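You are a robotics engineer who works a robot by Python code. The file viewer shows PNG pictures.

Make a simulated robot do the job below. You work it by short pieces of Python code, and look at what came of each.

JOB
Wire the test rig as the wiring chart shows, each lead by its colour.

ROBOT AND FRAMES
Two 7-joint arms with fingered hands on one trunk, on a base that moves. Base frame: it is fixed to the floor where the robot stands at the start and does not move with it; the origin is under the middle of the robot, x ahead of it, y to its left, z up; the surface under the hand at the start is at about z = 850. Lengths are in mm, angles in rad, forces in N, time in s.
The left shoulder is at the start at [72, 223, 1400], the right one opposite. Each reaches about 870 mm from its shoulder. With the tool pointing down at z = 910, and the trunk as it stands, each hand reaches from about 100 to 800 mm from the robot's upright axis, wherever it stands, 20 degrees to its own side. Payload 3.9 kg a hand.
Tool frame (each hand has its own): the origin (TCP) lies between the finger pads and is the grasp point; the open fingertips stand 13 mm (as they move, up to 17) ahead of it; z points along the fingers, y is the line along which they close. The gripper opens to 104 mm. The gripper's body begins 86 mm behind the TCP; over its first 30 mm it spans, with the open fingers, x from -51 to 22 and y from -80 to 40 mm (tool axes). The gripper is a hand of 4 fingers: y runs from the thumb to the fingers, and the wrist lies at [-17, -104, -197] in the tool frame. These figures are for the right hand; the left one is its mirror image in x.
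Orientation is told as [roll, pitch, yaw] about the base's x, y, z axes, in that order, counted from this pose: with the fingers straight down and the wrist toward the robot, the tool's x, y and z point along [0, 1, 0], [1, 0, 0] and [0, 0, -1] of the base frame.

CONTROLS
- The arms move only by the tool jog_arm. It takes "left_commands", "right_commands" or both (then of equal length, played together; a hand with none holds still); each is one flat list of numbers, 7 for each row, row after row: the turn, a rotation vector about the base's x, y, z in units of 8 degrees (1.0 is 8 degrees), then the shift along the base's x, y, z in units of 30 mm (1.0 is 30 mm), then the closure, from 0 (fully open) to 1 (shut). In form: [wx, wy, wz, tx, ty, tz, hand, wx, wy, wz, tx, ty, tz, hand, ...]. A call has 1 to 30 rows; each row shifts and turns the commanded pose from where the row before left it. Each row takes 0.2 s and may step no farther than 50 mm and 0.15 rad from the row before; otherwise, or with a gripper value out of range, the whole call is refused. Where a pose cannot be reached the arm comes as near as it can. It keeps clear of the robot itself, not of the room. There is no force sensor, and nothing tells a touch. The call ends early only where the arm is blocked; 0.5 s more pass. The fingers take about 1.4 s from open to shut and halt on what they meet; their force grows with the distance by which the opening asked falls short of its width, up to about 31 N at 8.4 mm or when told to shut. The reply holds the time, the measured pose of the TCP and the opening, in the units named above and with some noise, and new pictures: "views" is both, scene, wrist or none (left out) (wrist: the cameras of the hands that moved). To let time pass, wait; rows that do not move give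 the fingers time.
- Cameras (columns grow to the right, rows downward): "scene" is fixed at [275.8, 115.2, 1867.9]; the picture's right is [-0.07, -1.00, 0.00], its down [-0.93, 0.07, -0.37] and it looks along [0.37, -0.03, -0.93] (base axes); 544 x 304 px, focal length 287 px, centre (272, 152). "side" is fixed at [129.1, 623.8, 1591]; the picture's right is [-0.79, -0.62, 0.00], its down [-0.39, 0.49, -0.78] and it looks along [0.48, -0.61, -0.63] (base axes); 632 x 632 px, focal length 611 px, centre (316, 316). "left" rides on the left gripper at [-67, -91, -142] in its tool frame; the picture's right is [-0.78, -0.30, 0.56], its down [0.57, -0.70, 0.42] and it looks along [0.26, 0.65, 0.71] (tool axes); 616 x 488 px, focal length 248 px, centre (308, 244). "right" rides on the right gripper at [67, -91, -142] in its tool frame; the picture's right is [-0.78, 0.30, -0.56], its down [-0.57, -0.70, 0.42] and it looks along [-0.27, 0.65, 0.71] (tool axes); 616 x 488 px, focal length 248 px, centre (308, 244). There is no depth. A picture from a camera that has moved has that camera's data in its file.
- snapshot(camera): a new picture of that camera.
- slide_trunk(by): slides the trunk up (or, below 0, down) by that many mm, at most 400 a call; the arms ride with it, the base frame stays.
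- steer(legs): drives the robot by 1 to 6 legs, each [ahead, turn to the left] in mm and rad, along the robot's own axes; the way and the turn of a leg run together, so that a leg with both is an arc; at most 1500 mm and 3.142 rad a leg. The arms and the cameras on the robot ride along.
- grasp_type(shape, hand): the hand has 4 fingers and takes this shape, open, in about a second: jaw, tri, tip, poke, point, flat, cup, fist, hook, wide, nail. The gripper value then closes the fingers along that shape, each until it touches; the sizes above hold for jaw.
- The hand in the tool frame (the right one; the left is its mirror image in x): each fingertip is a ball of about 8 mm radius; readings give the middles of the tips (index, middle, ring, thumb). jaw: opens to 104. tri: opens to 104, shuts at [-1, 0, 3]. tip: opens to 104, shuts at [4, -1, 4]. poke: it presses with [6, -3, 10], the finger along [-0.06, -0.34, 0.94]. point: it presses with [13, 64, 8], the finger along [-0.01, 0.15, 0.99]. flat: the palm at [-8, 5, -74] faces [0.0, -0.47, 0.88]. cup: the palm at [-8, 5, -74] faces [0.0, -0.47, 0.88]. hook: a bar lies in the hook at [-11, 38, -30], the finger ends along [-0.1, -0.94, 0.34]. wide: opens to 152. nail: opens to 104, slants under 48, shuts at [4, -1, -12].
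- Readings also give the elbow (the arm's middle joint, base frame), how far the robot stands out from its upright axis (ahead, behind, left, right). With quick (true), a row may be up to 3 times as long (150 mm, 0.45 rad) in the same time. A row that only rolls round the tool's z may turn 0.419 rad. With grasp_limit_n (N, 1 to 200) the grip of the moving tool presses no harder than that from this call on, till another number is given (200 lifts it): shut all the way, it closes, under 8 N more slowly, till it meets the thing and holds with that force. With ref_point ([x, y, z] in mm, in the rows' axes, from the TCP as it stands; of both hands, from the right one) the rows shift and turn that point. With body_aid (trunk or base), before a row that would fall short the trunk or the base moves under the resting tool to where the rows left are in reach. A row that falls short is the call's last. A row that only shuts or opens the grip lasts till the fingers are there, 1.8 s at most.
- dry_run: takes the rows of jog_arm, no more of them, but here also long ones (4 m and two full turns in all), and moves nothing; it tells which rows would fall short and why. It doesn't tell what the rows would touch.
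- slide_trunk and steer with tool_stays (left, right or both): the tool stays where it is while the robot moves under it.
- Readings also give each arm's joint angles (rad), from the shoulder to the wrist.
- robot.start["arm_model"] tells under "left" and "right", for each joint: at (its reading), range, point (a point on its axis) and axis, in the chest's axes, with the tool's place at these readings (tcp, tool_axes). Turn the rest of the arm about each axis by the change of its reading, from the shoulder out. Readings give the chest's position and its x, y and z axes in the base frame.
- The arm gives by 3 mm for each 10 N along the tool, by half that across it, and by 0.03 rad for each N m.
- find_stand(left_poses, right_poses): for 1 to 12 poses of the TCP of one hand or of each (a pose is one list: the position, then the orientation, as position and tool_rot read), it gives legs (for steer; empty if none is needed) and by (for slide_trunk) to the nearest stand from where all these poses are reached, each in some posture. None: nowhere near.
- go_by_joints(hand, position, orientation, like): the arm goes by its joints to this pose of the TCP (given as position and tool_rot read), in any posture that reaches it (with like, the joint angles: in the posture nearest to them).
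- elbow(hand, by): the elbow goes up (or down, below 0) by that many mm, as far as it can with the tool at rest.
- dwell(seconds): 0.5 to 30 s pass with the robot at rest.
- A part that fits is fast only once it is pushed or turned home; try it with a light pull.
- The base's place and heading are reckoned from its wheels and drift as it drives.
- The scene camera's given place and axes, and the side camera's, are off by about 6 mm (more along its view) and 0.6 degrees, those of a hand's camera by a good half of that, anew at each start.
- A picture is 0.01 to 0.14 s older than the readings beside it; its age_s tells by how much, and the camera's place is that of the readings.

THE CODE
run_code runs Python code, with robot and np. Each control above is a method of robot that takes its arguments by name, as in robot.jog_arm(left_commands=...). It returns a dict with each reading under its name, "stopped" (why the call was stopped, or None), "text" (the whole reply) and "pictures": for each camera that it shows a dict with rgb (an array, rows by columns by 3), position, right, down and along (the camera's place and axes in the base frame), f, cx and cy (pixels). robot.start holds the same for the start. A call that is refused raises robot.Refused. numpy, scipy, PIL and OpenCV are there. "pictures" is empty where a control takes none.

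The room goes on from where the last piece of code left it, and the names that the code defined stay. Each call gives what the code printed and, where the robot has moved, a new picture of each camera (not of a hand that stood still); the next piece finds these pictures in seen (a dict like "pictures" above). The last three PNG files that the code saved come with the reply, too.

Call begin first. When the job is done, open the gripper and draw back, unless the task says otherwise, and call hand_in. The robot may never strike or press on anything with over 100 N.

Request:
begin()

```text
The code runs in /workdir/runs/start0.
time: 0.0
left_position: [432.2, 252.0, 1196.7]
left_tool_rot: [-0.001, 0.0, 0.001]
left_grip_width: 103.6
left_shape: jaw
left_fingertips: [[-11.6, 59.1, 3.2], [11.2, 60.1, 4.3], [35.6, 59.4, 0.3], [-0.2, -60.3, 2.1]]
left_joint angles: [0.11, -0.087, -0.019, 2.51, -0.112, -1.967, -0.045]
left_elbow: [131.2, 196.0, 1114.0]
right_position: [426.5, -96.6, 1193.8]
right_tool_rot: [0.0, 0.001, 0.0]
right_grip_width: 103.5
right_shape: jaw
right_fingertips: [[11.5, 59.4, 3.5], [-10.8, 60.2, 3.9], [-35.2, 59.8, -0.1], [0.0, -60.3, 1.1]]
right_joint angles: [0.19, 0.155, -0.618, 2.447, -0.187, -1.991, 0.592]
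right_elbow: [149.3, -248.4, 1120.6]
trunk travel left (down, up): [-852.0, 88.0]
robot x, y, heading: [0.4, -3.0, 0.003]
stands out: [509.0, 235.0, 304.0, 325.0]
chest position: [-0.1, -0.9, 1398.5]
chest axes: [[1.0, 0.0, -0.0001], [0.0, 1.0, 0.0], [0.0001, 0.0, 1.0]]
at 0 s; pictures: scene, right, left, side
```

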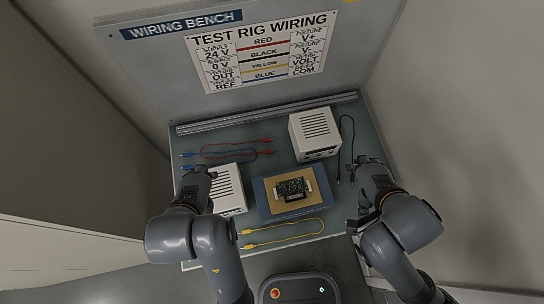

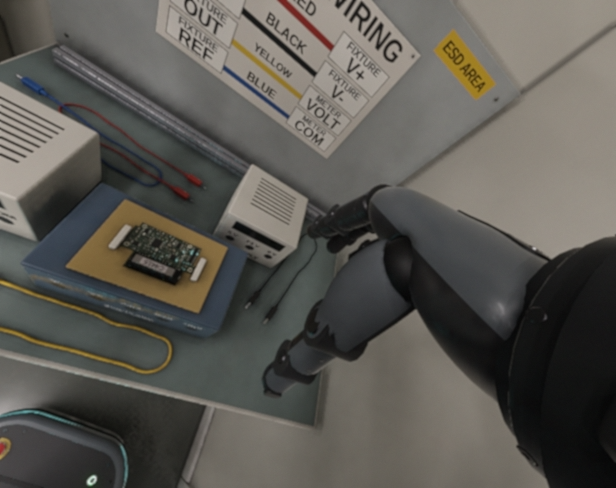

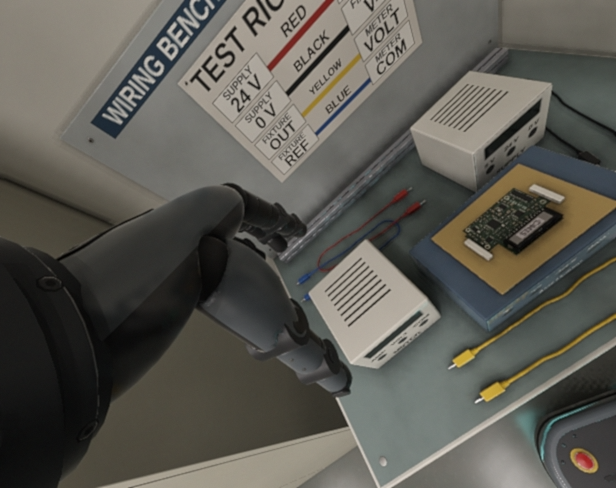

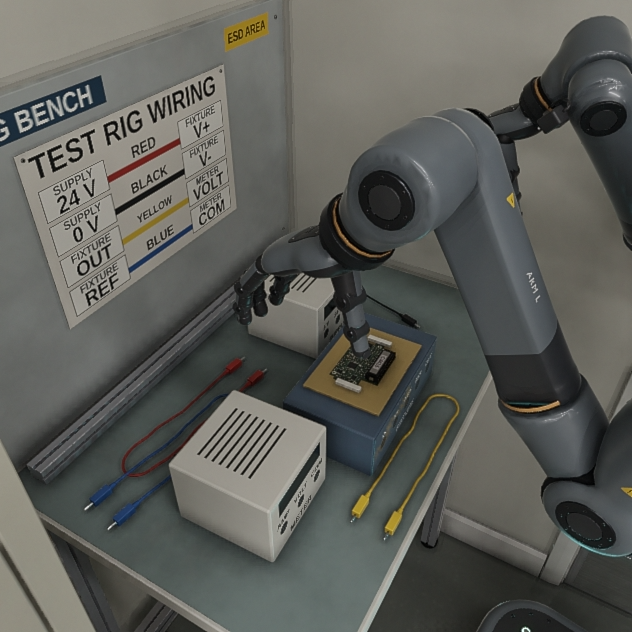

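```python
from PIL import Image
import cv2, json
P=robot.start['pictures']
print(robot.start.keys())
for k,v in P.items():
    print(k,{a:(b if a!='rgb' else b.shape) for a,b in v.items()})
def crop(p,box,s,name):
    im=Image.fromarray(p['rgb']).crop(box); im=im.resize((int(im.width*s),int(im.height*s)),Image.BICUBIC); im.save(name)
crop(P['scene'],(150,60,400,290),5,'a.png')
crop(P['side'],(20,230,500,632),2.5,'b.png')
crop(P['left'],(260,30,616,440),3,'c.png')
print(robot.start['arm_model'])
```

```text
dict_keys(['stopped', 'text', 'time', 'left_position', 'left_tool_rot', 'left_grip_width', 'left_shape', 'left_fingertips', 'left_joint angles', 'left_elbow', 'right_position', 'right_tool_rot', 'right_grip_width', 'right_shape', 'right_fingertips', 'right_joint angles', 'right_elbow', 'trunk travel left (down, up)', 'robot x, y, heading', 'stands out', 'chest position', 'chest axes', 'pictures', 'arm_model'])
scene {'position': array([ 275.8,  115.2, 1867.9]), 'right': array([-0.073 , -0.9973,  0.    ]), 'down': array([-0.9257,  0.0677, -0.3721]), 'along': array([ 0.3711, -0.0271, -0.9282]), 'f': 287.3, 'cx': 272.0, 'cy': 152.0, 'age_s': 0.029, 'rgb': (304, 544, 3)}
right {'position': array([ 335.7,  -31.7, 1336.9]), 'right': array([ 0.2952, -0.7757,  0.5579]), 'down': array([-0.7014, -0.5724, -0.4248]), 'along': array([ 0.6489, -0.266 , -0.7129]), 'f': 247.6, 'cx': 308.0, 'cy': 244.0, 'age_s': 0.039, 'rgb': (488, 616, 3)}
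left {'position': array([ 341.5,  184.2, 1338.8]), 'right': array([-0.2965, -0.7756, -0.5573]), 'down': array([-0.7023,  0.5724, -0.423 ]), 'along': array([ 0.6471,  0.266 , -0.7145]), 'f': 247.6, 'cx': 308.0, 'cy': 244.0, 'age_s': 0.042, 'rgb': (488, 616, 3)}
side {'position': array([ 129.1,  623.8, 1591. ]), 'right': array([-0.7875, -0.6163,  0.    ]), 'down': array([-0.3871,  0.4946, -0.7781]), 'along': array([ 0.4796, -0.6128, -0.6281]), 'f': 611.4, 'cx': 316.0, 'cy': 316.0, 'age_s': 0.031, 'rgb': (632, 632, 3)}
{'left': {'at': [0.11065, -0.08814, -0.01868, 2.50891, -0.11205, -1.96629, -0.04538], 'range': [[-1.15192, 2.96706], [-0.40143, 2.56563], [-2.56563, 2.56563], [0.03491, 2.51327], [-2.86234, 2.86234], [-2.00713, 2.00713], [-3.00197, 3.00197]], 'point': [[69.8, 153.5, 0.1], [72.1, 223.0, 0.2], [81.0, 215.2, -85.7], [131.3, 195.5, -283.1], [212.0, 197.3, -203.9], [326.7, 268.5, -5.7], [359.8, 268.5, -49.6]], 'axis': [[0.0, -0.9553, -0.2955], [0.9939, -0.0327, 0.1057], [-0.1024, 0.0896, 0.9907], [-0.0604, -0.9947, 0.0837], [-0.5045, -0.0419, -0.8624], [0.0362, -0.999, 0.0274], [-0.6017, 0.0001, 0.7987]], 'slides': [False, False, False, False, False, False, False], 'tcp': [431.1, 251.7, -202.3], 'tool_axes': [[0.0001, 1.0, -0.0001], [1.0, -0.0001, -0.0002], [-0.0002, -0.0001, -1.0]]}, 'right': {'at': [0.18937, 0.15499, -0.61732, 2.4473, -0.18762, -1.9916, 0.59184], 'range': [[-1.15192, 2.96706], [-0.40143, 2.56563], [-2.56563, 2.56563], [0.03491, 2.51327], [-2.86234, 2.86234], [-2.00713, 2.00713], [-3.00197, 3.00197]], 'point': [[69.8, -153.6, 0.1], [73.7, -223.0, 0.4], [89.9, -235.9, -83.8], [151.0, -247.7, -278.7], [211.7, -180.9, -210.6], [322.3, -114.0, -8.7], [355.4, -114.0, -52.6]], 'axis': [[0.0, -0.9553, 0.2955], [-0.9821, -0.0556, -0.18], [0.1865, -0.1491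, -0.9711], [0.5906, -0.7728, 0.2321], [0.359, 0.5093, 0.7821], [0.4455, -0.8299, 0.3359], [0.602, 0.0, -0.7985]], 'slides': [False, False, False, False, False, False, False], 'tcp': [426.8, -97.2, -205.2], 'tool_axes': [[0.0, 1.0, 0.0], [1.0, 0.0, 0.0002], [0.0002, 0.0, -1.0]]}}
at 0 s; pictures: a.png, b.png, c.png
```

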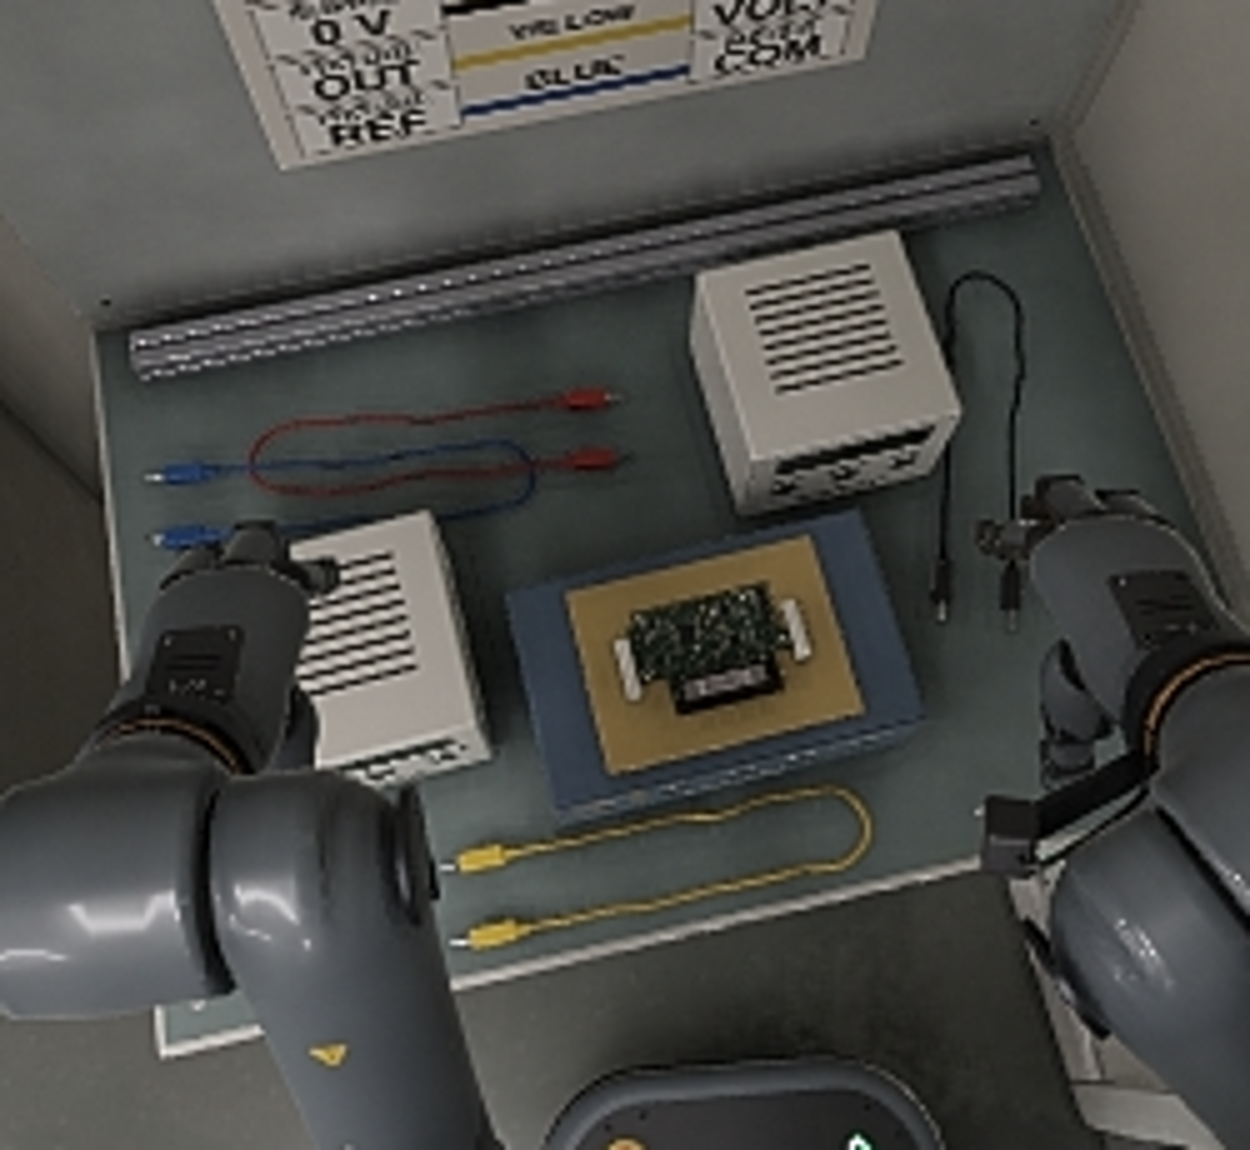

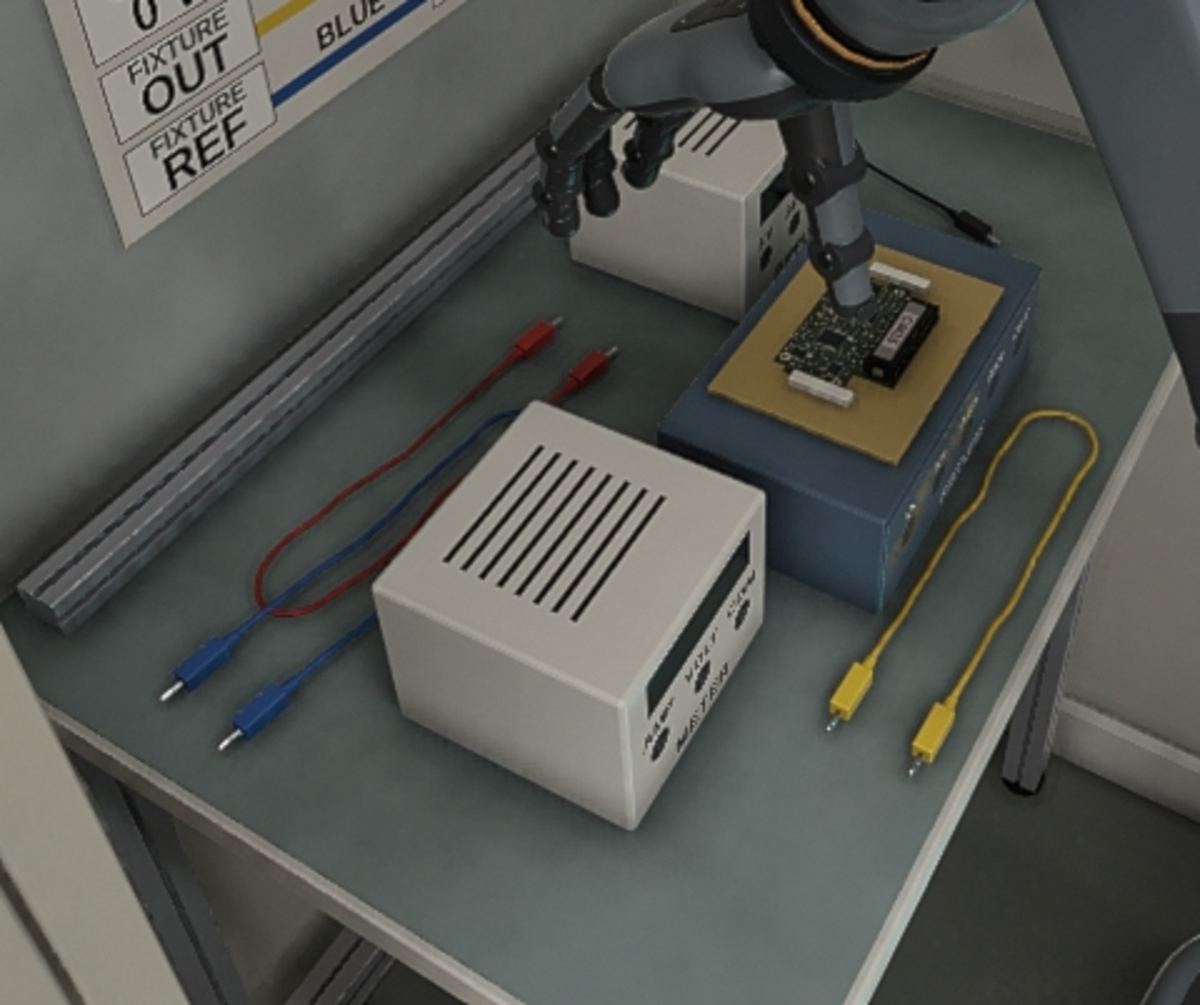

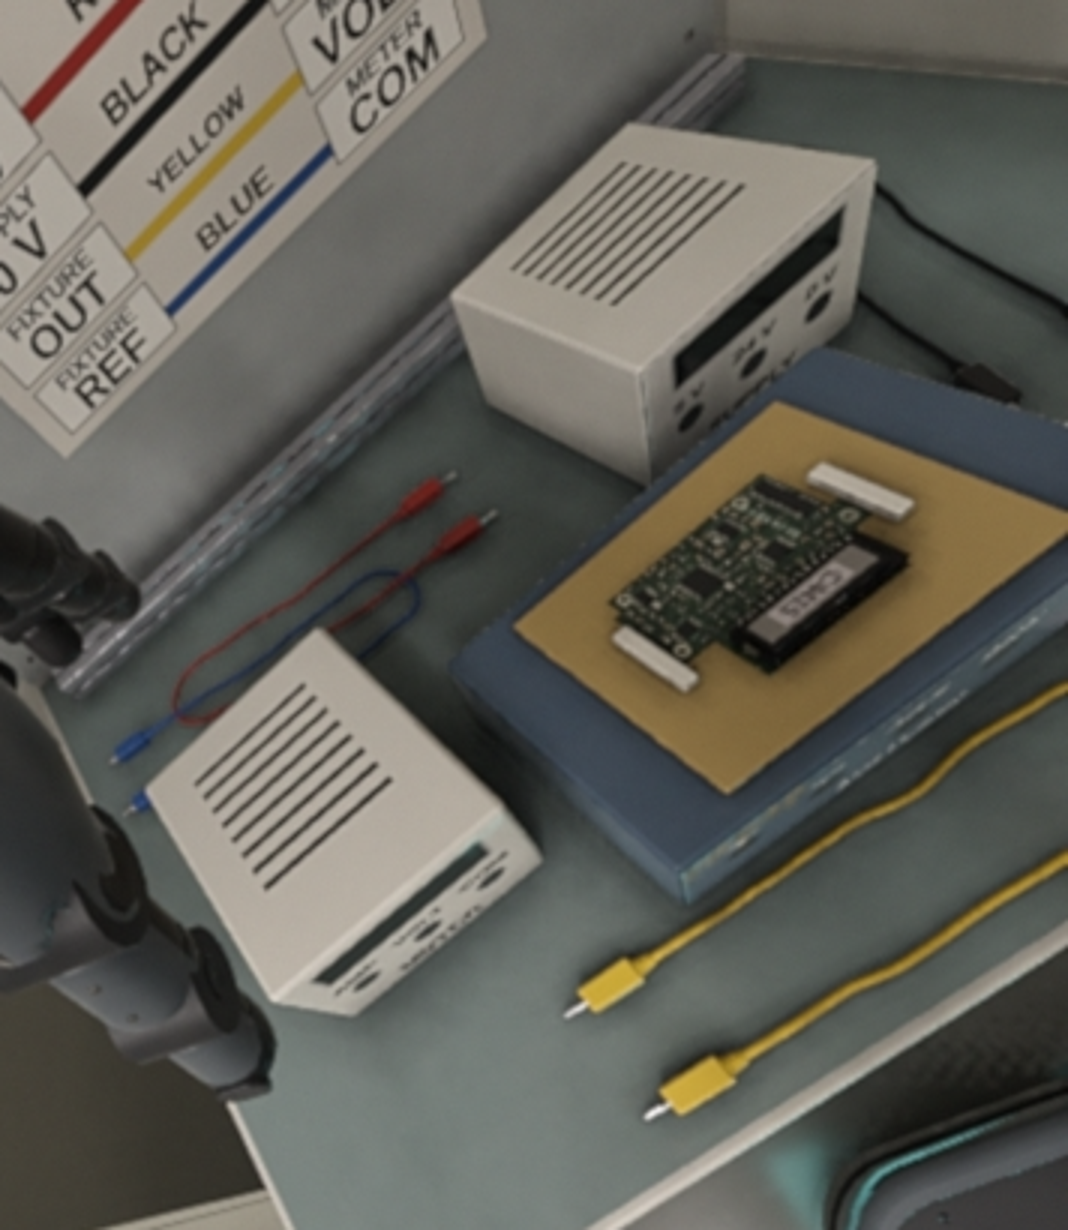

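```python
from scipy.spatial.transform import Rotation as Rot
def ray(p,u,v):
    d=np.array(p['along'])+np.array(p['right'])*(u-p['cx'])/p['f']+np.array(p['down'])*(v-p['cy'])/p['f']
    return np.array(p['position'],float),d/np.linalg.norm(d)
def onz(p,u,v,z):
    o,d=ray(p,u,v); return o+d*(z-o[2])/d[2]
def proj(p,X):
    d=np.array(X,float)-p['position']; a=d@p['along']
    return np.array([p['cx']+p['f']*(d@p['right'])/a,p['cy']+p['f']*(d@p['down'])/a]).T
def tri(obs):
    A=np.zeros((3,3));b=np.zeros(3)
    for p,u,v in obs:
        o,d=ray(p,u,v);M=np.eye(3)-np.outer(d,d);A+=M;b+=M@o
    X=np.linalg.solve(A,b)
    return X,[np.round(proj(p,X)-[u,v],1) for p,u,v in obs]
np.set_printoptions(precision=1,suppress=True)
S=lambda u,v:(P['scene'],150+u/5,60+v/5)
D=lambda u,v:(P['side'],20+u/2.5,230+v/2.5)
L=lambda u,v:(P['left'],260+u/3,30+v/3)
for n,o in dict(
 y1=[S(481,859),D(850,690),L(610,985)],y2=[S(494,934),D(933,730),L(697,1085)],
 r1=[S(588,399),D(535,338),L(423,495)],r2=[S(592,460),D(590,366),L(461,533)],
 b1=[S(183,474),D(203,662),L(132,747)],b2=[S(187,537),D(260,711)],
 k1=[S(941,578),D(970,223),L(988,382)],
 met_tbr=[S(432,512),D(535,401),L(320,629)],met_tfr=[S(460,742),D(765,492),L(497,797)],met_tfl=[D(625,703),L(272,1000)],met_bfl=[D(632,829),L(352,1013)],
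 sup_tfl=[S(749,461),D(745,196),L(642,370)],sup_tfr=[S(960,409),L(875,161)],sup_tbl=[S(695,273),L(452,296)],sup_bfl=[S(740,514),L(648,478)],
 fix_tbl=[S(507,593),D(658,432),L(450,667)],fix_tfl=[S(554,808),D(885,522),L(683,874)],fix_tfr=[S(925,715),D(1041,267)],fix_tbr=[S(857,510),L(822,348)],fix_bfl=[D(878,613),L(688,903)],
 ).items():
    print(n,*tri(o))
for n,(u,v) in dict(fl=(160,1055),fr=(1000,858),bl=(95,328),br=(1050,142)).items(): print(n,onz(*S(u,v),850))
```

```text
y1 [392.  197.2 850.8] [array([-0.5,  0.8]), array([-3.9, -1.2]), array([3.6, 0.5])]
y2 [341.9 190.5 851.2] [array([-0.6,  1. ]), array([-4.2, -1.1]), array([4.2, 0.4])]
r1 [729.5 100.1 852.2] [array([-0.3,  1.1]), array([-3.5, -1.6]), array([ 2.1, -0.3])]
r2 [676.9 100.1 856.4] [array([-0.2,  1.1]), array([-3.6, -1.6]), array([ 2. , -0.2])]
b1 [688.3 408.4 855.9] [array([-0. ,  1.1]), array([-3.4, -2.2]), array([1., 0.])]
b2 [643.2 405.2 843.5] [array([0.5, 0.8]), array([-2.3, -0.9])]
k1 [ 544.  -137.   893.8] [array([-0.3,  4. ]), array([-13.2,  -0.1]), array([16.3, -7.2])]
met_tbr [606.7 212.8 958.1] [array([-0.6,  1.2]), array([-3.5, -1.8]), array([ 2.4, -0.5])]
met_tfr [455.5 192.8 971.4] [array([ 1. , -1.1]), array([-3.5, -3.1]), array([2.5, 7.1])]
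met_tfl [431.1 332.6 965.3] [array([-3.8, -2.4]), array([2.5, 3. ])]
met_bfl [432.8 333.3 851.4] [array([-3.4, -1.9]), array([2.1, 2.3])]
sup_tfl [625.2  -5.5 962.4] [array([0.2, 1.4]), array([-3.7, -0.9]), array([ 2. , -0.9])]
sup_tfr [ 663.8 -159.7  946.4] [array([0.2, 0.2]), array([-0.8,  0.1])]
sup_tbl [785.   16.2 948.7] [array([-0.1, -0. ]), array([0.1, 0. ])]
sup_bfl [634.8  -7.4 847.6] [array([-0.5, -0.5]), array([1.6, 0.1])]
fix_tbl [556.1 165.9 925.6] [array([-0.3,  1.2]), array([-3.8, -1.5]), array([ 2.3, -0.5])]
fix_tfl [410.3 142.3 928. ] [array([-0.3,  1.2]), array([-3.6, -0.9]), array([ 2.9, -0.5])]
fix_tfr [ 452.5 -108.7  921.7] [array([0.6, 1.4]), array([-2.9, -0.9])]
fix_tbr [605.5 -84.1 914.4] [array([0.2, 0.2]), array([-0.8, -0. ])]
fix_bfl [407.8 143.8 850.1] [array([-2.9, -0.9]), array([3.1, 2. ])]
fl [285.7 409.9 850. ]
fr [ 369.4 -160.3  850. ]
bl [825.  484.4 850. ]
br [ 942.1 -303.1  850. ]
at 0 s; pictures: none, as the robot has not moved
```

```python
crop(P['scene'],(0,0,544,304),3,'a.png')
crop(P['right'],(0,0,616,488),2.2,'b.png')
crop(P['left'],(0,0,616,488),2.2,'c.png')
```

```text
at 0 s; pictures: a.png, b.png, c.png
```

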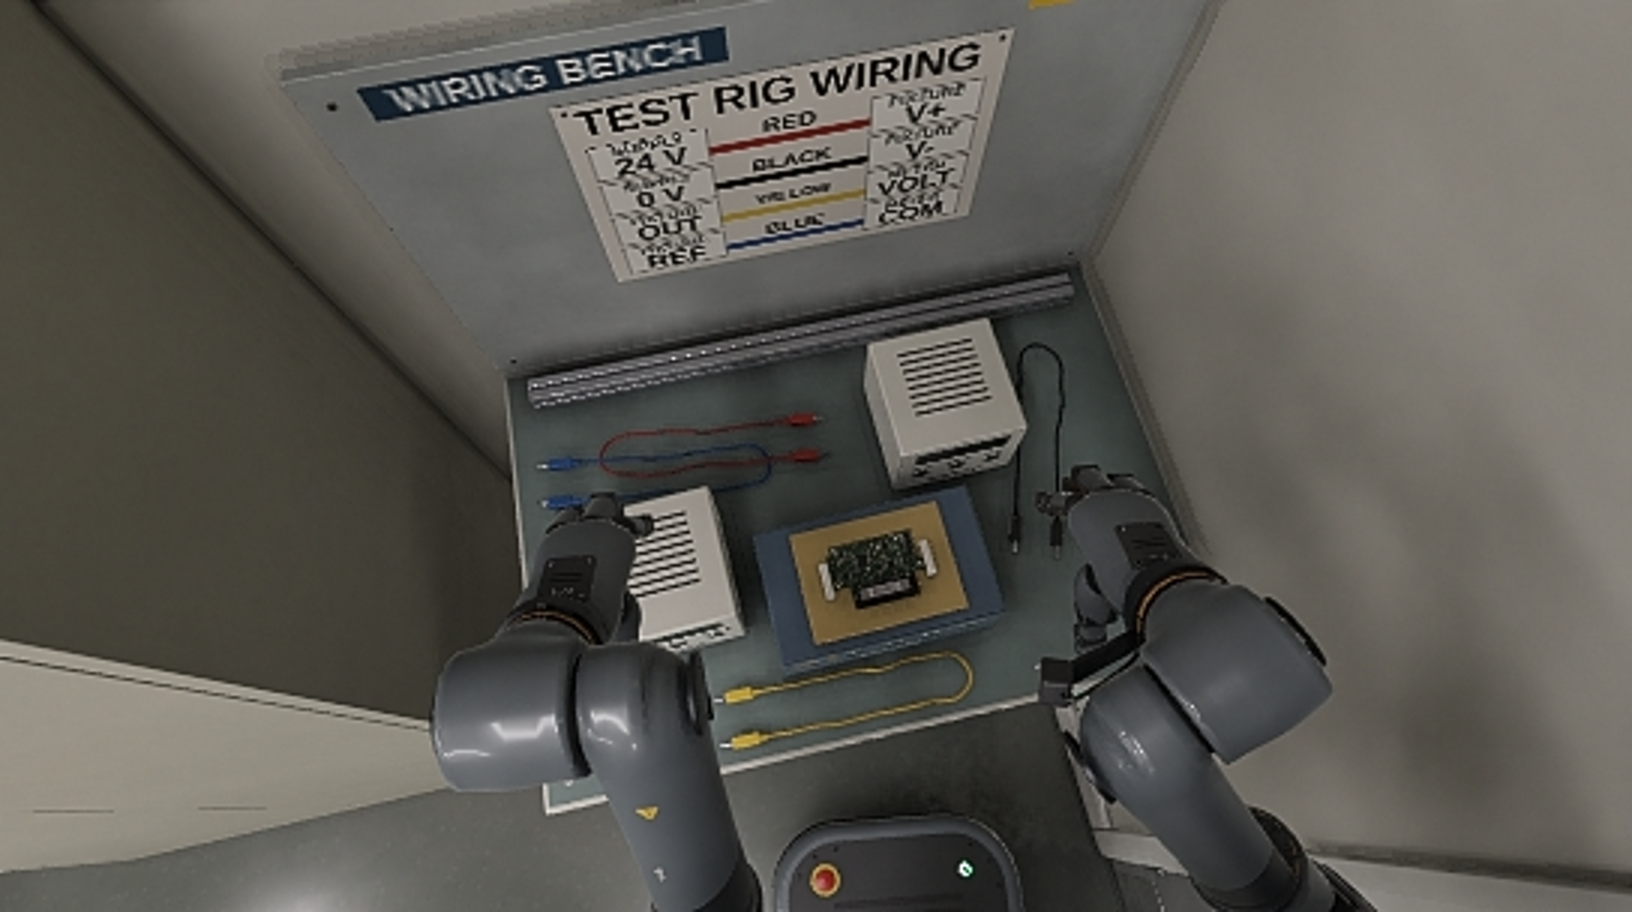

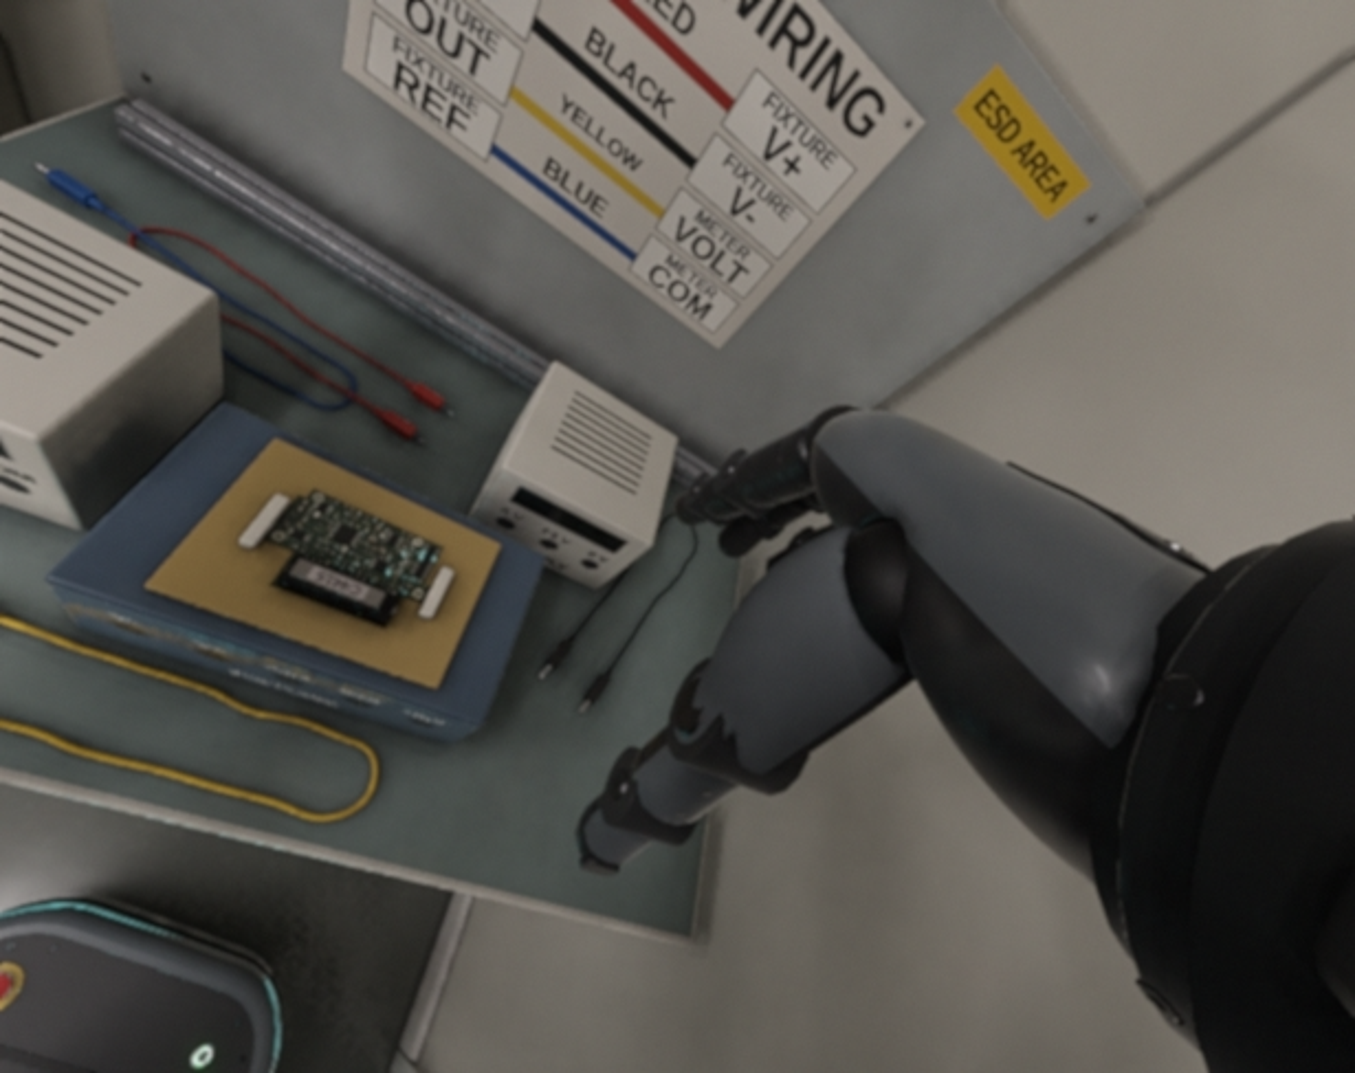

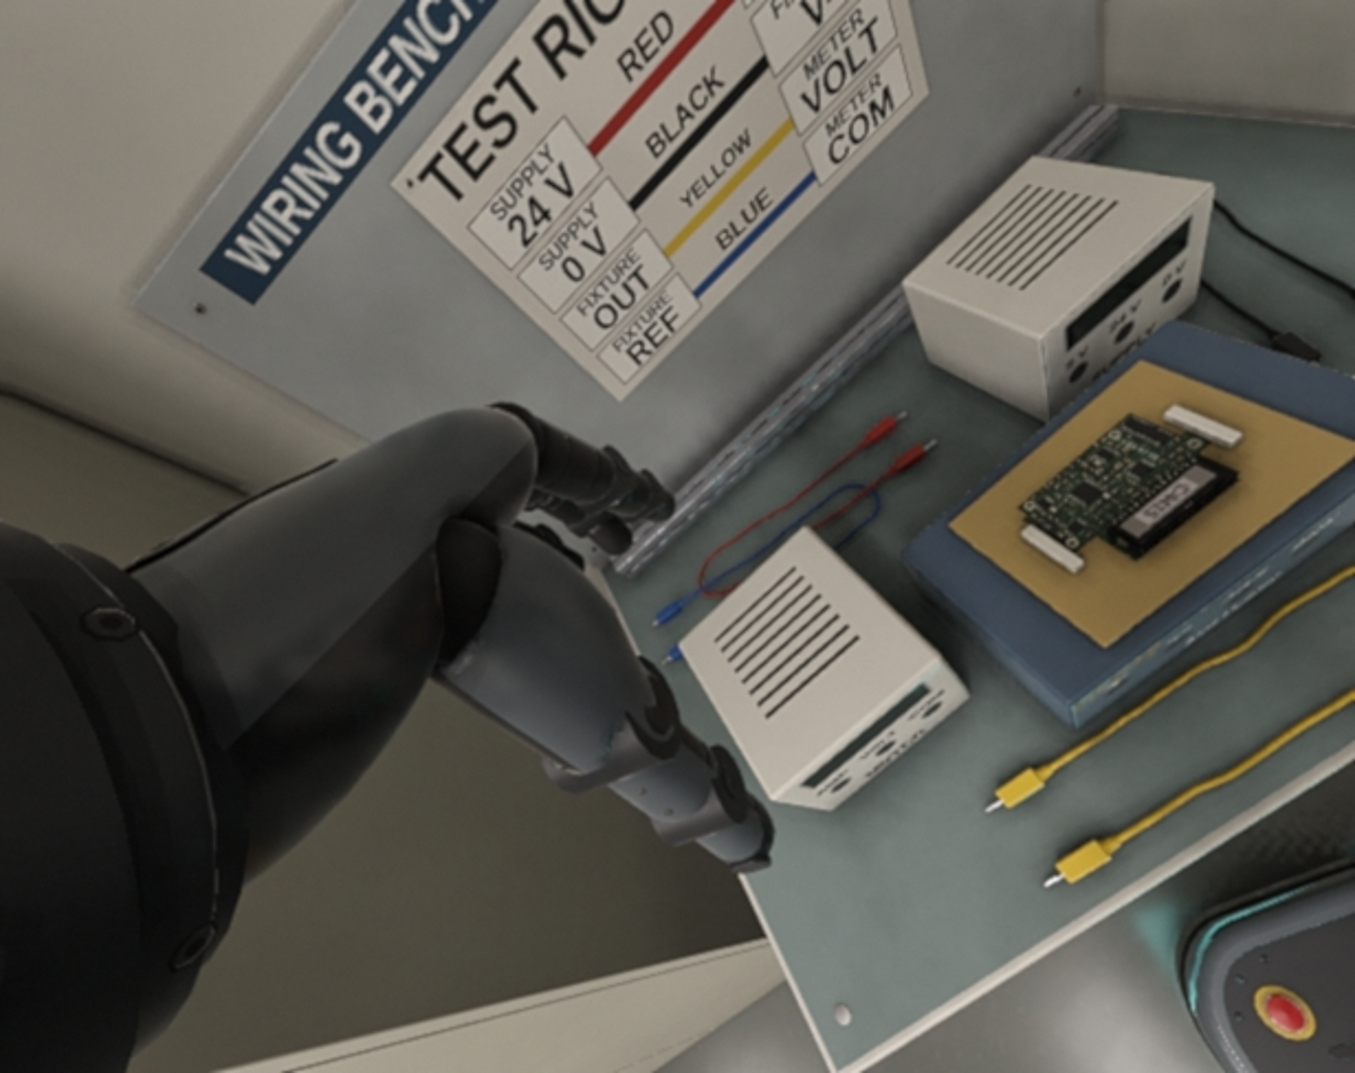

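```python
import time
A=np.radians(9.0)
def uv(X):
    X=np.array(X,float); return np.array([X[0]*np.cos(A)+X[1]*np.sin(A),-X[0]*np.sin(A)+X[1]*np.cos(A),X[2]])
for z in (850,1000,1200,1400): print('cab',z,uv(onz(P['scene'],0,213,z)),uv(onz(P['scene'],143,241,z)),uv(onz(P['left'],348,428,z)),uv(onz(P['left'],100,487,z)))
print('cab floor',uv(onz(P['scene'],100,272,0)),uv(onz(P['scene'],10,289,0)))
print('wall floor',uv(onz(P['scene'],353,240,0)),uv(onz(P['scene'],372,295,0)),uv(onz(P['right'],180,480,0)),uv(onz(P['right'],205,408,0)))
print('bench FR',uv(onz(P['right'],317,426,850)))
for i in range(4):
    r=robot.dwell(seconds=0.5); print(r['left_position'],r['left_tool_rot'],r['right_position'],r['right_tool_rot'],r['robot x, y, heading'])
for sh in ('tri','nail','tip'):
    r=robot.grasp_type(shape=sh,hand='right'); print(sh,r['right_fingertips'],r['right_grip_width'])
r=robot.grasp_type(shape='tri',hand='left')
r=robot.jog_arm(left_commands=[0,0,0,0,0,0,0.88]*2,right_commands=[0,0,0,0,0,0,0.88]*2)
print(r['text'])
```

```text
cab 850 [680.9 961.9 850. ] [470.7 478.3 850. ] [438.1 367.5 850. ] [ 688.1 1184.3  850. ]
cab 1000 [ 623.4  830.5 1000. ] [ 444.1  418.2 1000. ] [ 416.   294.1 1000. ] [ 589.3  860.3 1000. ]
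cab 1200 [ 546.6  655.4 1200. ] [ 408.7  338.1 1200. ] [ 386.6  196.4 1200. ] [ 457.6  428.3 1200. ]
cab 1400 [ 469.9  480.3 1400. ] [ 373.3  258.  1400. ] [ 357.1   98.6 1400. ] [ 325.8   -3.7 1400. ]
cab floor [ 499.7 1081.6    0. ] [ 525.9 1597.9    0. ]
wall floor [ 328.4 -457.2    0. ] [  10.4 -463.4    0. ] [ 103.8 -443.7    0. ] [ 337.9 -441.5    0. ]
bench FR [ 341.4 -436.9  850. ]
[432.2, 251.9, 1196.8] [-0.001, 0.0, 0.001] [426.5, -96.6, 1193.8] [0.0, 0.001, 0.0] [0.4, -3.0, 0.003]
[432.2, 252.0, 1196.7] [-0.001, 0.0, 0.001] [426.5, -96.6, 1193.8] [0.0, 0.001, 0.0] [0.4, -3.0, 0.003]
[432.2, 251.9, 1196.7] [-0.001, 0.0, 0.001] [426.5, -96.6, 1193.8] [0.0, 0.001, 0.0] [0.4, -3.0, 0.003]
[432.2, 251.9, 1196.7] [-0.001, 0.0, 0.001] [426.5, -96.6, 1193.8] [0.0, 0.001, 0.0] [0.4, -3.0, 0.003]
tri [[11.5, 59.4, 3.5], [-10.8, 60.2, 3.9], [-30.6, -6.9, -49.0], [0.0, -60.3, 1.1]] 103.7
nail [[12.2, 57.0, 2.8], [-10.5, -3.7, -41.1], [-30.6, -6.7, -54.5], [0.0, -60.3, 1.1]] 98.2
tip [[12.4, 57.3, 2.7], [-10.9, -4.2, -45.7], [-30.6, -6.7, -54.5], [0.0, -60.3, 1.1]] 98.3
time: 8.0
left_position: [432.2, 252.0, 1196.7]
left_tool_rot: [-0.001, 0.0, 0.001]
left_grip_width: 13.3
left_shape: tri
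left_fingertips: [[-8.7, 13.6, 4.3], [11.0, 14.7, 3.8], [29.9, -6.3, -53.1], [0.6, -14.9, 3.2]]
left_joint angles: [0.11, -0.087, -0.019, 2.51, -0.112, -1.967, -0.045]
left_elbow: [131.2, 196.0, 1114.0]
right_position: [426.5, -96.6, 1193.8]
right_tool_rot: [0.0, 0.001, 0.0]
right_grip_width: 12.2
right_shape: tip
right_fingertips: [[7.9, 13.2, 3.9], [-11.2, -3.9, -46.3], [-30.6, -6.7, -54.5], [-0.1, -15.1, 3.0]]
right_joint angles: [0.19, 0.155, -0.618, 2.447, -0.188, -1.991, 0.592]
right_elbow: [149.3, -248.4, 1120.6]
left joints allow a turn about the tool's z of: [0.175, -0.698]
right joints allow a turn about the tool's z of: [0.175, -4.538]
trunk travel left (down, up): [-852.0, 88.0]
robot x, y, heading: [0.4, -3.0, 0.003]
stands out: [485.0, 235.0, 304.0, 325.0]
chest position: [-0.2, -0.9, 1398.5]
chest axes: [[1.0, 0.0, -0.0001], [0.0, 1.0, 0.0], [0.0001, 0.0, 1.0]]
at 8 s; pictures: scene, right, left, side
```

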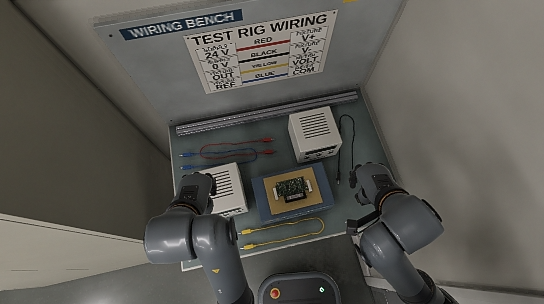

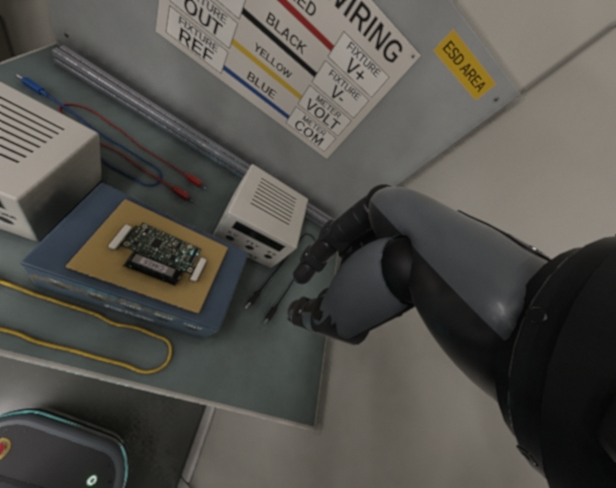

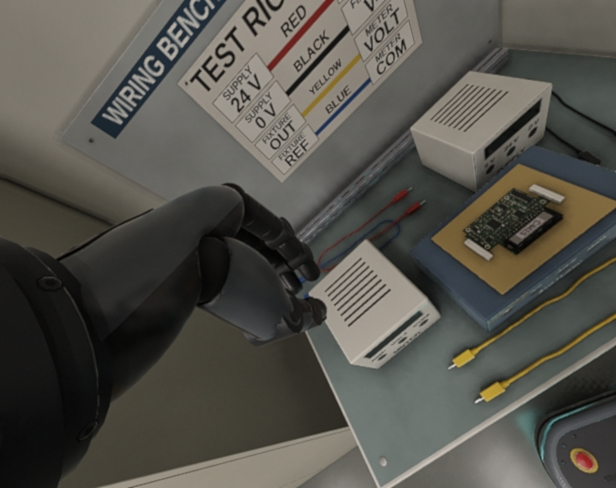

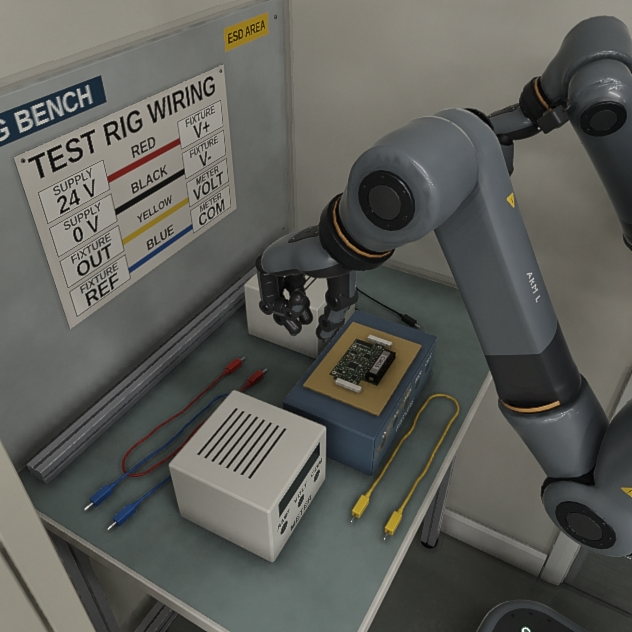

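```python
from scipy.optimize import least_squares
AM=robot.start['arm_model']
R0=np.array([[0,1,0],[1,0,0],[0,0,-1.]]).T
def rpy2R(r): return Rot.from_euler('xyz',r).as_matrix()@R0
def R2rpy(R): return Rot.from_matrix(R@R0.T).as_euler('xyz')
ST={'r':r}
def upd(r): ST['r']=r; return r
def chest(): 
    r=ST['r']; return np.array(r['chest position']),np.array(r['chest axes']).T
def fk(h,q,ch=None):
    m=AM[h]; Rc=np.eye(3); t=np.zeros(3); pts=[]
    for i in range(7):
        a=np.array(m['axis'][i]);a/=np.linalg.norm(a); p=np.array(m['point'][i])
        pts.append(Rc@p+t)
        Ri=Rot.from_rotvec(a*(q[i]-m['at'][i])).as_matrix()
        t=Rc@(p-Ri@p)+t; Rc=Rc@Ri
    cp,cR=ch or chest()
    return cR@(Rc@np.array(m['tcp'])+t)+cp, cR@Rc@np.array(m['tool_axes']).T, np.array(pts)@cR.T+cp
def ik(h,pos,R,q0,ch=None,w=0.3):
    rg=np.array(AM[h]['range']); q0=np.clip(q0,rg[:,0]+.021,rg[:,1]-.021)
    def f(q):
        p,Rq,_=fk(h,q,ch); return np.r_[p-pos,200*Rot.from_matrix(Rq@R.T).as_rotvec(),w*(q-q0)]
    s=least_squares(f,q0,bounds=(rg[:,0]+.02,rg[:,1]-.02),max_nfev=60)
    return s.x,np.linalg.norm(s.fun[:6])
def xyz(u,v,z): return np.array([u*np.cos(A)-v*np.sin(A),u*np.sin(A)+v*np.cos(A),z])
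SG={'right':1,'left':-1}
def Rpin(h,head,tilt,roll=0):
    # head: heading (deg, bench frame) of the index side; tilt: fingers lean toward it
    a=A+np.radians(head); p=np.array([np.cos(a),np.sin(a),0]); ez=np.array([0,0,1.]); f=np.radians(tilt)
    z=np.sin(f)*p-np.cos(f)*ez; x=SG[h]*(np.cos(f)*p+np.sin(f)*ez)
    return Rot.from_rotvec(p*np.radians(roll)).as_matrix()@np.array([x,np.cross(z,x),z]).T
def pose(h): return np.array(ST['r'][h+'_position']),rpy2R(ST['r'][h+'_tool_rot'])
def qs(h): return np.array(ST['r'][h+'_joint angles'])
CMD={h:list(pose(h)) for h in SG}; GR={'left':0.88,'right':0.88}
def mkrows(h,pos,R,g=None,step=25,ang=0.1,n=None,p0=None,Ra=None):
    if p0 is None: p0,Ra=CMD[h]
    d=np.array(pos)-p0; w=Rot.from_matrix(R@Ra.T).as_rotvec()
    n=n or max(1,int(np.ceil(max(np.linalg.norm(d)/step,np.linalg.norm(w)/ang))))
    return [list(np.degrees(w)/8/n)+list(d/30/n)+[GR[h] if g is None else g] for i in range(n)]
def show(h):
    r=ST['r'];p,R=pose(h)
    print(h,'uvz',uv(p),'err',p-CMD[h][0],'rot err',np.degrees(Rot.from_matrix(R@CMD[h][1].T).as_rotvec()),'w',r[h+'_grip_width'],'elb',uv(r[h+'_elbow']),'q',r[h+'_joint angles'],'stop',r['stopped'])
def move(h,pos=None,R=None,g=None,step=25,ang=0.1,n=None,quiet=False,**kw):
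    pos=CMD[h][0] if pos is None else np.array(pos,float); R=CMD[h][1] if R is None else R
    rows=mkrows(h,pos,R,g,step,ang,n)
    if g is not None: GR[h]=g
    for i in range(0,len(rows),30):
        r=upd(robot.jog_arm(**{h+'_commands':[float(x) for row in rows[i:i+30] for x in row]},**kw))
        if r['stopped']:
            CMD[h]=list(pose(h)); show(h); raise RuntimeError('stopped: '+r['text'][:600])
    CMD[h]=[pos.copy(),R.copy()]
    if not quiet: show(h)
    return r
for h in SG: print(h,fk(h,qs(h))[0],pose(h)[0])
for h in SG:
  for nm,(u,v) in dict(met=(455,190),fixL=(400,50),fixR=(400,-150),s24=(600,-178),s0=(600,-230)).items():
    for tilt in (15,40):
        R=Rpin(h,0,tilt);p=xyz(u,v,895)
        q,e=ik(h,p,R,qs(h)); print(h,nm,tilt,round(e,1),np.round(q,2).tolist(),uv(fk(h,q)[2][3]))
```

```text
right [ 426.7  -97.8 1193.4] [ 426.5  -96.6 1193.8]
left [ 430.5  251.  1196.2] [ 432.2  252.  1196.7]
right met 15 67.8 [0.88, -0.38, -1.58, 0.86, 0.55, -1.62, 2.98] [ 231.  -101.8 1219.7]
right met 40 77.8 [0.42, -0.38, -1.42, 0.86, -0.37, -1.55, 2.98] [ 151.2 -107.7 1161.8]
right fixL 15 0.0 [0.26, -0.37, -1.14, 0.94, -0.42, -1.84, 2.72] [ 124.5 -112.3 1148.9]
right fixL 40 0.8 [-0.05, -0.38, -1.06, 0.88, -1.09, -1.57, 2.98] [  58.4 -102.7 1139.5]
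right fixR 15 0.0 [-0.1, -0.02, -0.8, 1.52, -0.74, -1.67, 2.28] [  29.4 -205.  1109.2]
right fixR 40 0.0 [-0.4, -0.09, -0.69, 1.48, -1.29, -1.18, 2.65] [ -45.5 -169.4 1125. ]
right s24 15 0.0 [0.61, -0.12, -0.65, 0.74, -0.36, -1.46, 2.34] [ 221.7 -190.8 1174.7]
right s24 40 0.0 [0.3, -0.19, -0.44, 0.87, -1.03, -1.13, 2.65] [ 149.8 -176.5 1136.3]
right s0 15 0.0 [0.55, -0.03, -0.58, 0.84, -0.39, -1.43, 2.26] [ 210.4 -218.  1163.3]
right s0 40 0.0 [0.27, -0.09, -0.43, 0.96, -0.95, -1.09, 2.59] [ 140.2 -205.  1128.1]
left met 15 0.0 [-0.25, -0.17, -0.26, 1.63, -0.91, -1.47, 2.08] [  53.9  157.3 1116.6]
left met 40 0.0 [-0.45, -0.09, -0.35, 1.61, -1.19, -1.12, 2.61] [   0.3  183.2 1126.7]
left fixL 15 0.0 [-0.26, -0.23, -0.61, 1.49, -0.96, -1.68, 2.37] [  48.6  133.4 1123. ]
left fixL 40 0.0 [-0.4, -0.15, -0.69, 1.44, -1.28, -1.42, 2.83] [   8.1  157.4 1127.8]
left fixR 15 0.0 [0.46, -0.38, -1.08, 0.81, -0.13, -1.92, 2.98] [ 194.7   51.4 1168.9]
left fixR 40 30.6 [0.06, -0.38, -0.96, 0.94, -0.92, -1.7, 2.98] [ 113.1   74.6 1140.6]
left s24 15 49.9 [1.24, -0.37, -2.2, 0.36, 1.55, -1.3, 2.96] [ 289.5    8.9 1272.5]
left s24 40 56.0 [0.76, -0.38, -0.88, 0.4, -0.35, -1.38, 2.98] [ 250.6   31.7 1212.1]
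left s0 15 75.1 [1.25, -0.38, -2.08, 0.38, 1.42, -1.27, 2.98] [ 286.2    3.4 1276.3]
left s0 40 81.2 [0.84, -0.38, -1.07, 0.41, -0.1, -1.35, 2.98] [ 256.4   24.8 1222.6]
at 8 s; pictures: none, as the robot has not moved
```

```python
LOG=[]
def snap(cam,tag=''):
    r=robot.snapshot(camera=cam); p=dict(r['pictures'][cam]); p['cam']=cam; p['tag']=tag
    if cam in SG: p['tcp']=pose(cam)
    p['poses']={h:pose(h) for h in SG}
    LOG.append(p); p['id']=len(LOG)-1; return p
def dry(h,wps):
    rows=[];p0,Ra=CMD[h]
    for pos,R in wps:
        rows+=mkrows(h,pos,R,step=100,ang=0.4,p0=p0,Ra=Ra); p0,Ra=np.array(pos),R
    r=robot.dry_run(**{h+'_commands':[float(x) for row in rows for x in row]}); print(r['text'])
p1=xyz(400,-120,1050);R1=Rpin('right',0,40)
dry('right',[(p1,R1)])
r=robot.snapshot(camera='right'); print(r.keys()); print(r['text'])
```

```text
every row is in reach
right fingertips at the last pose, as now bent (base frame): [[425.0, -68.0, 1053.0], [376.0, -59.0, 1079.0], [356.0, -58.0, 1073.0], [414.0, -41.0, 1048.0]]
dict_keys(['stopped', 'text', 'taken', 'pictures'])
taken
at 8 s; pictures: scene, side
```

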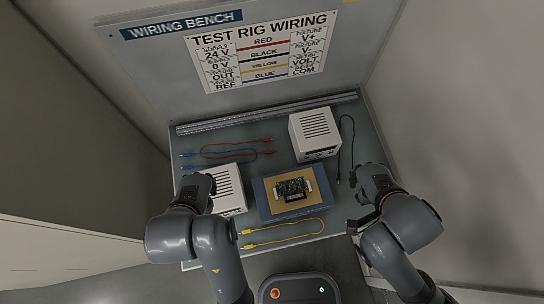

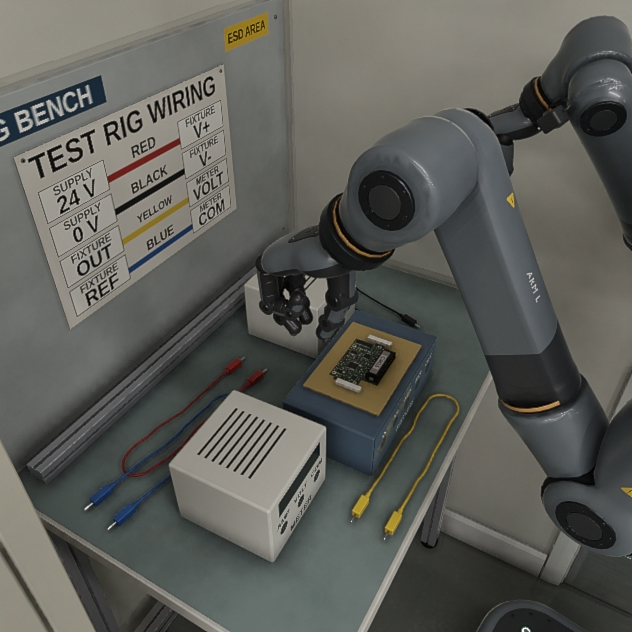

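```python
for k in P: 
    p=dict(P[k]);p['cam']=k;p['tag']='start';p['poses']={h:(np.array(robot.start[h+'_position']),rpy2R(robot.start[h+'_tool_rot'])) for h in SG}
    if k in SG:p['tcp']=p['poses'][k]
    p['id']=len(LOG);LOG.append(p)
move('right',p1,R1)
a=snap('right'); crop(a,(0,0,616,488),2,'a.png'); print(a['id'],ST['r']['chest position'])
```

```text
right uvz [ 400.5 -120.2 1048.3] err [ 0.6 -0.2 -1.7] rot err [ 0.   0.2 -0.1] w 13.4 elb [ -13.5 -206.  1110.9] q [-0.229, 0.031, -0.969, 1.901, -1.075, -1.679, 2.384] stop None
4 [-0.1, -0.7, 1398.3]
at 12 s; pictures: scene, right, side, a.png
```

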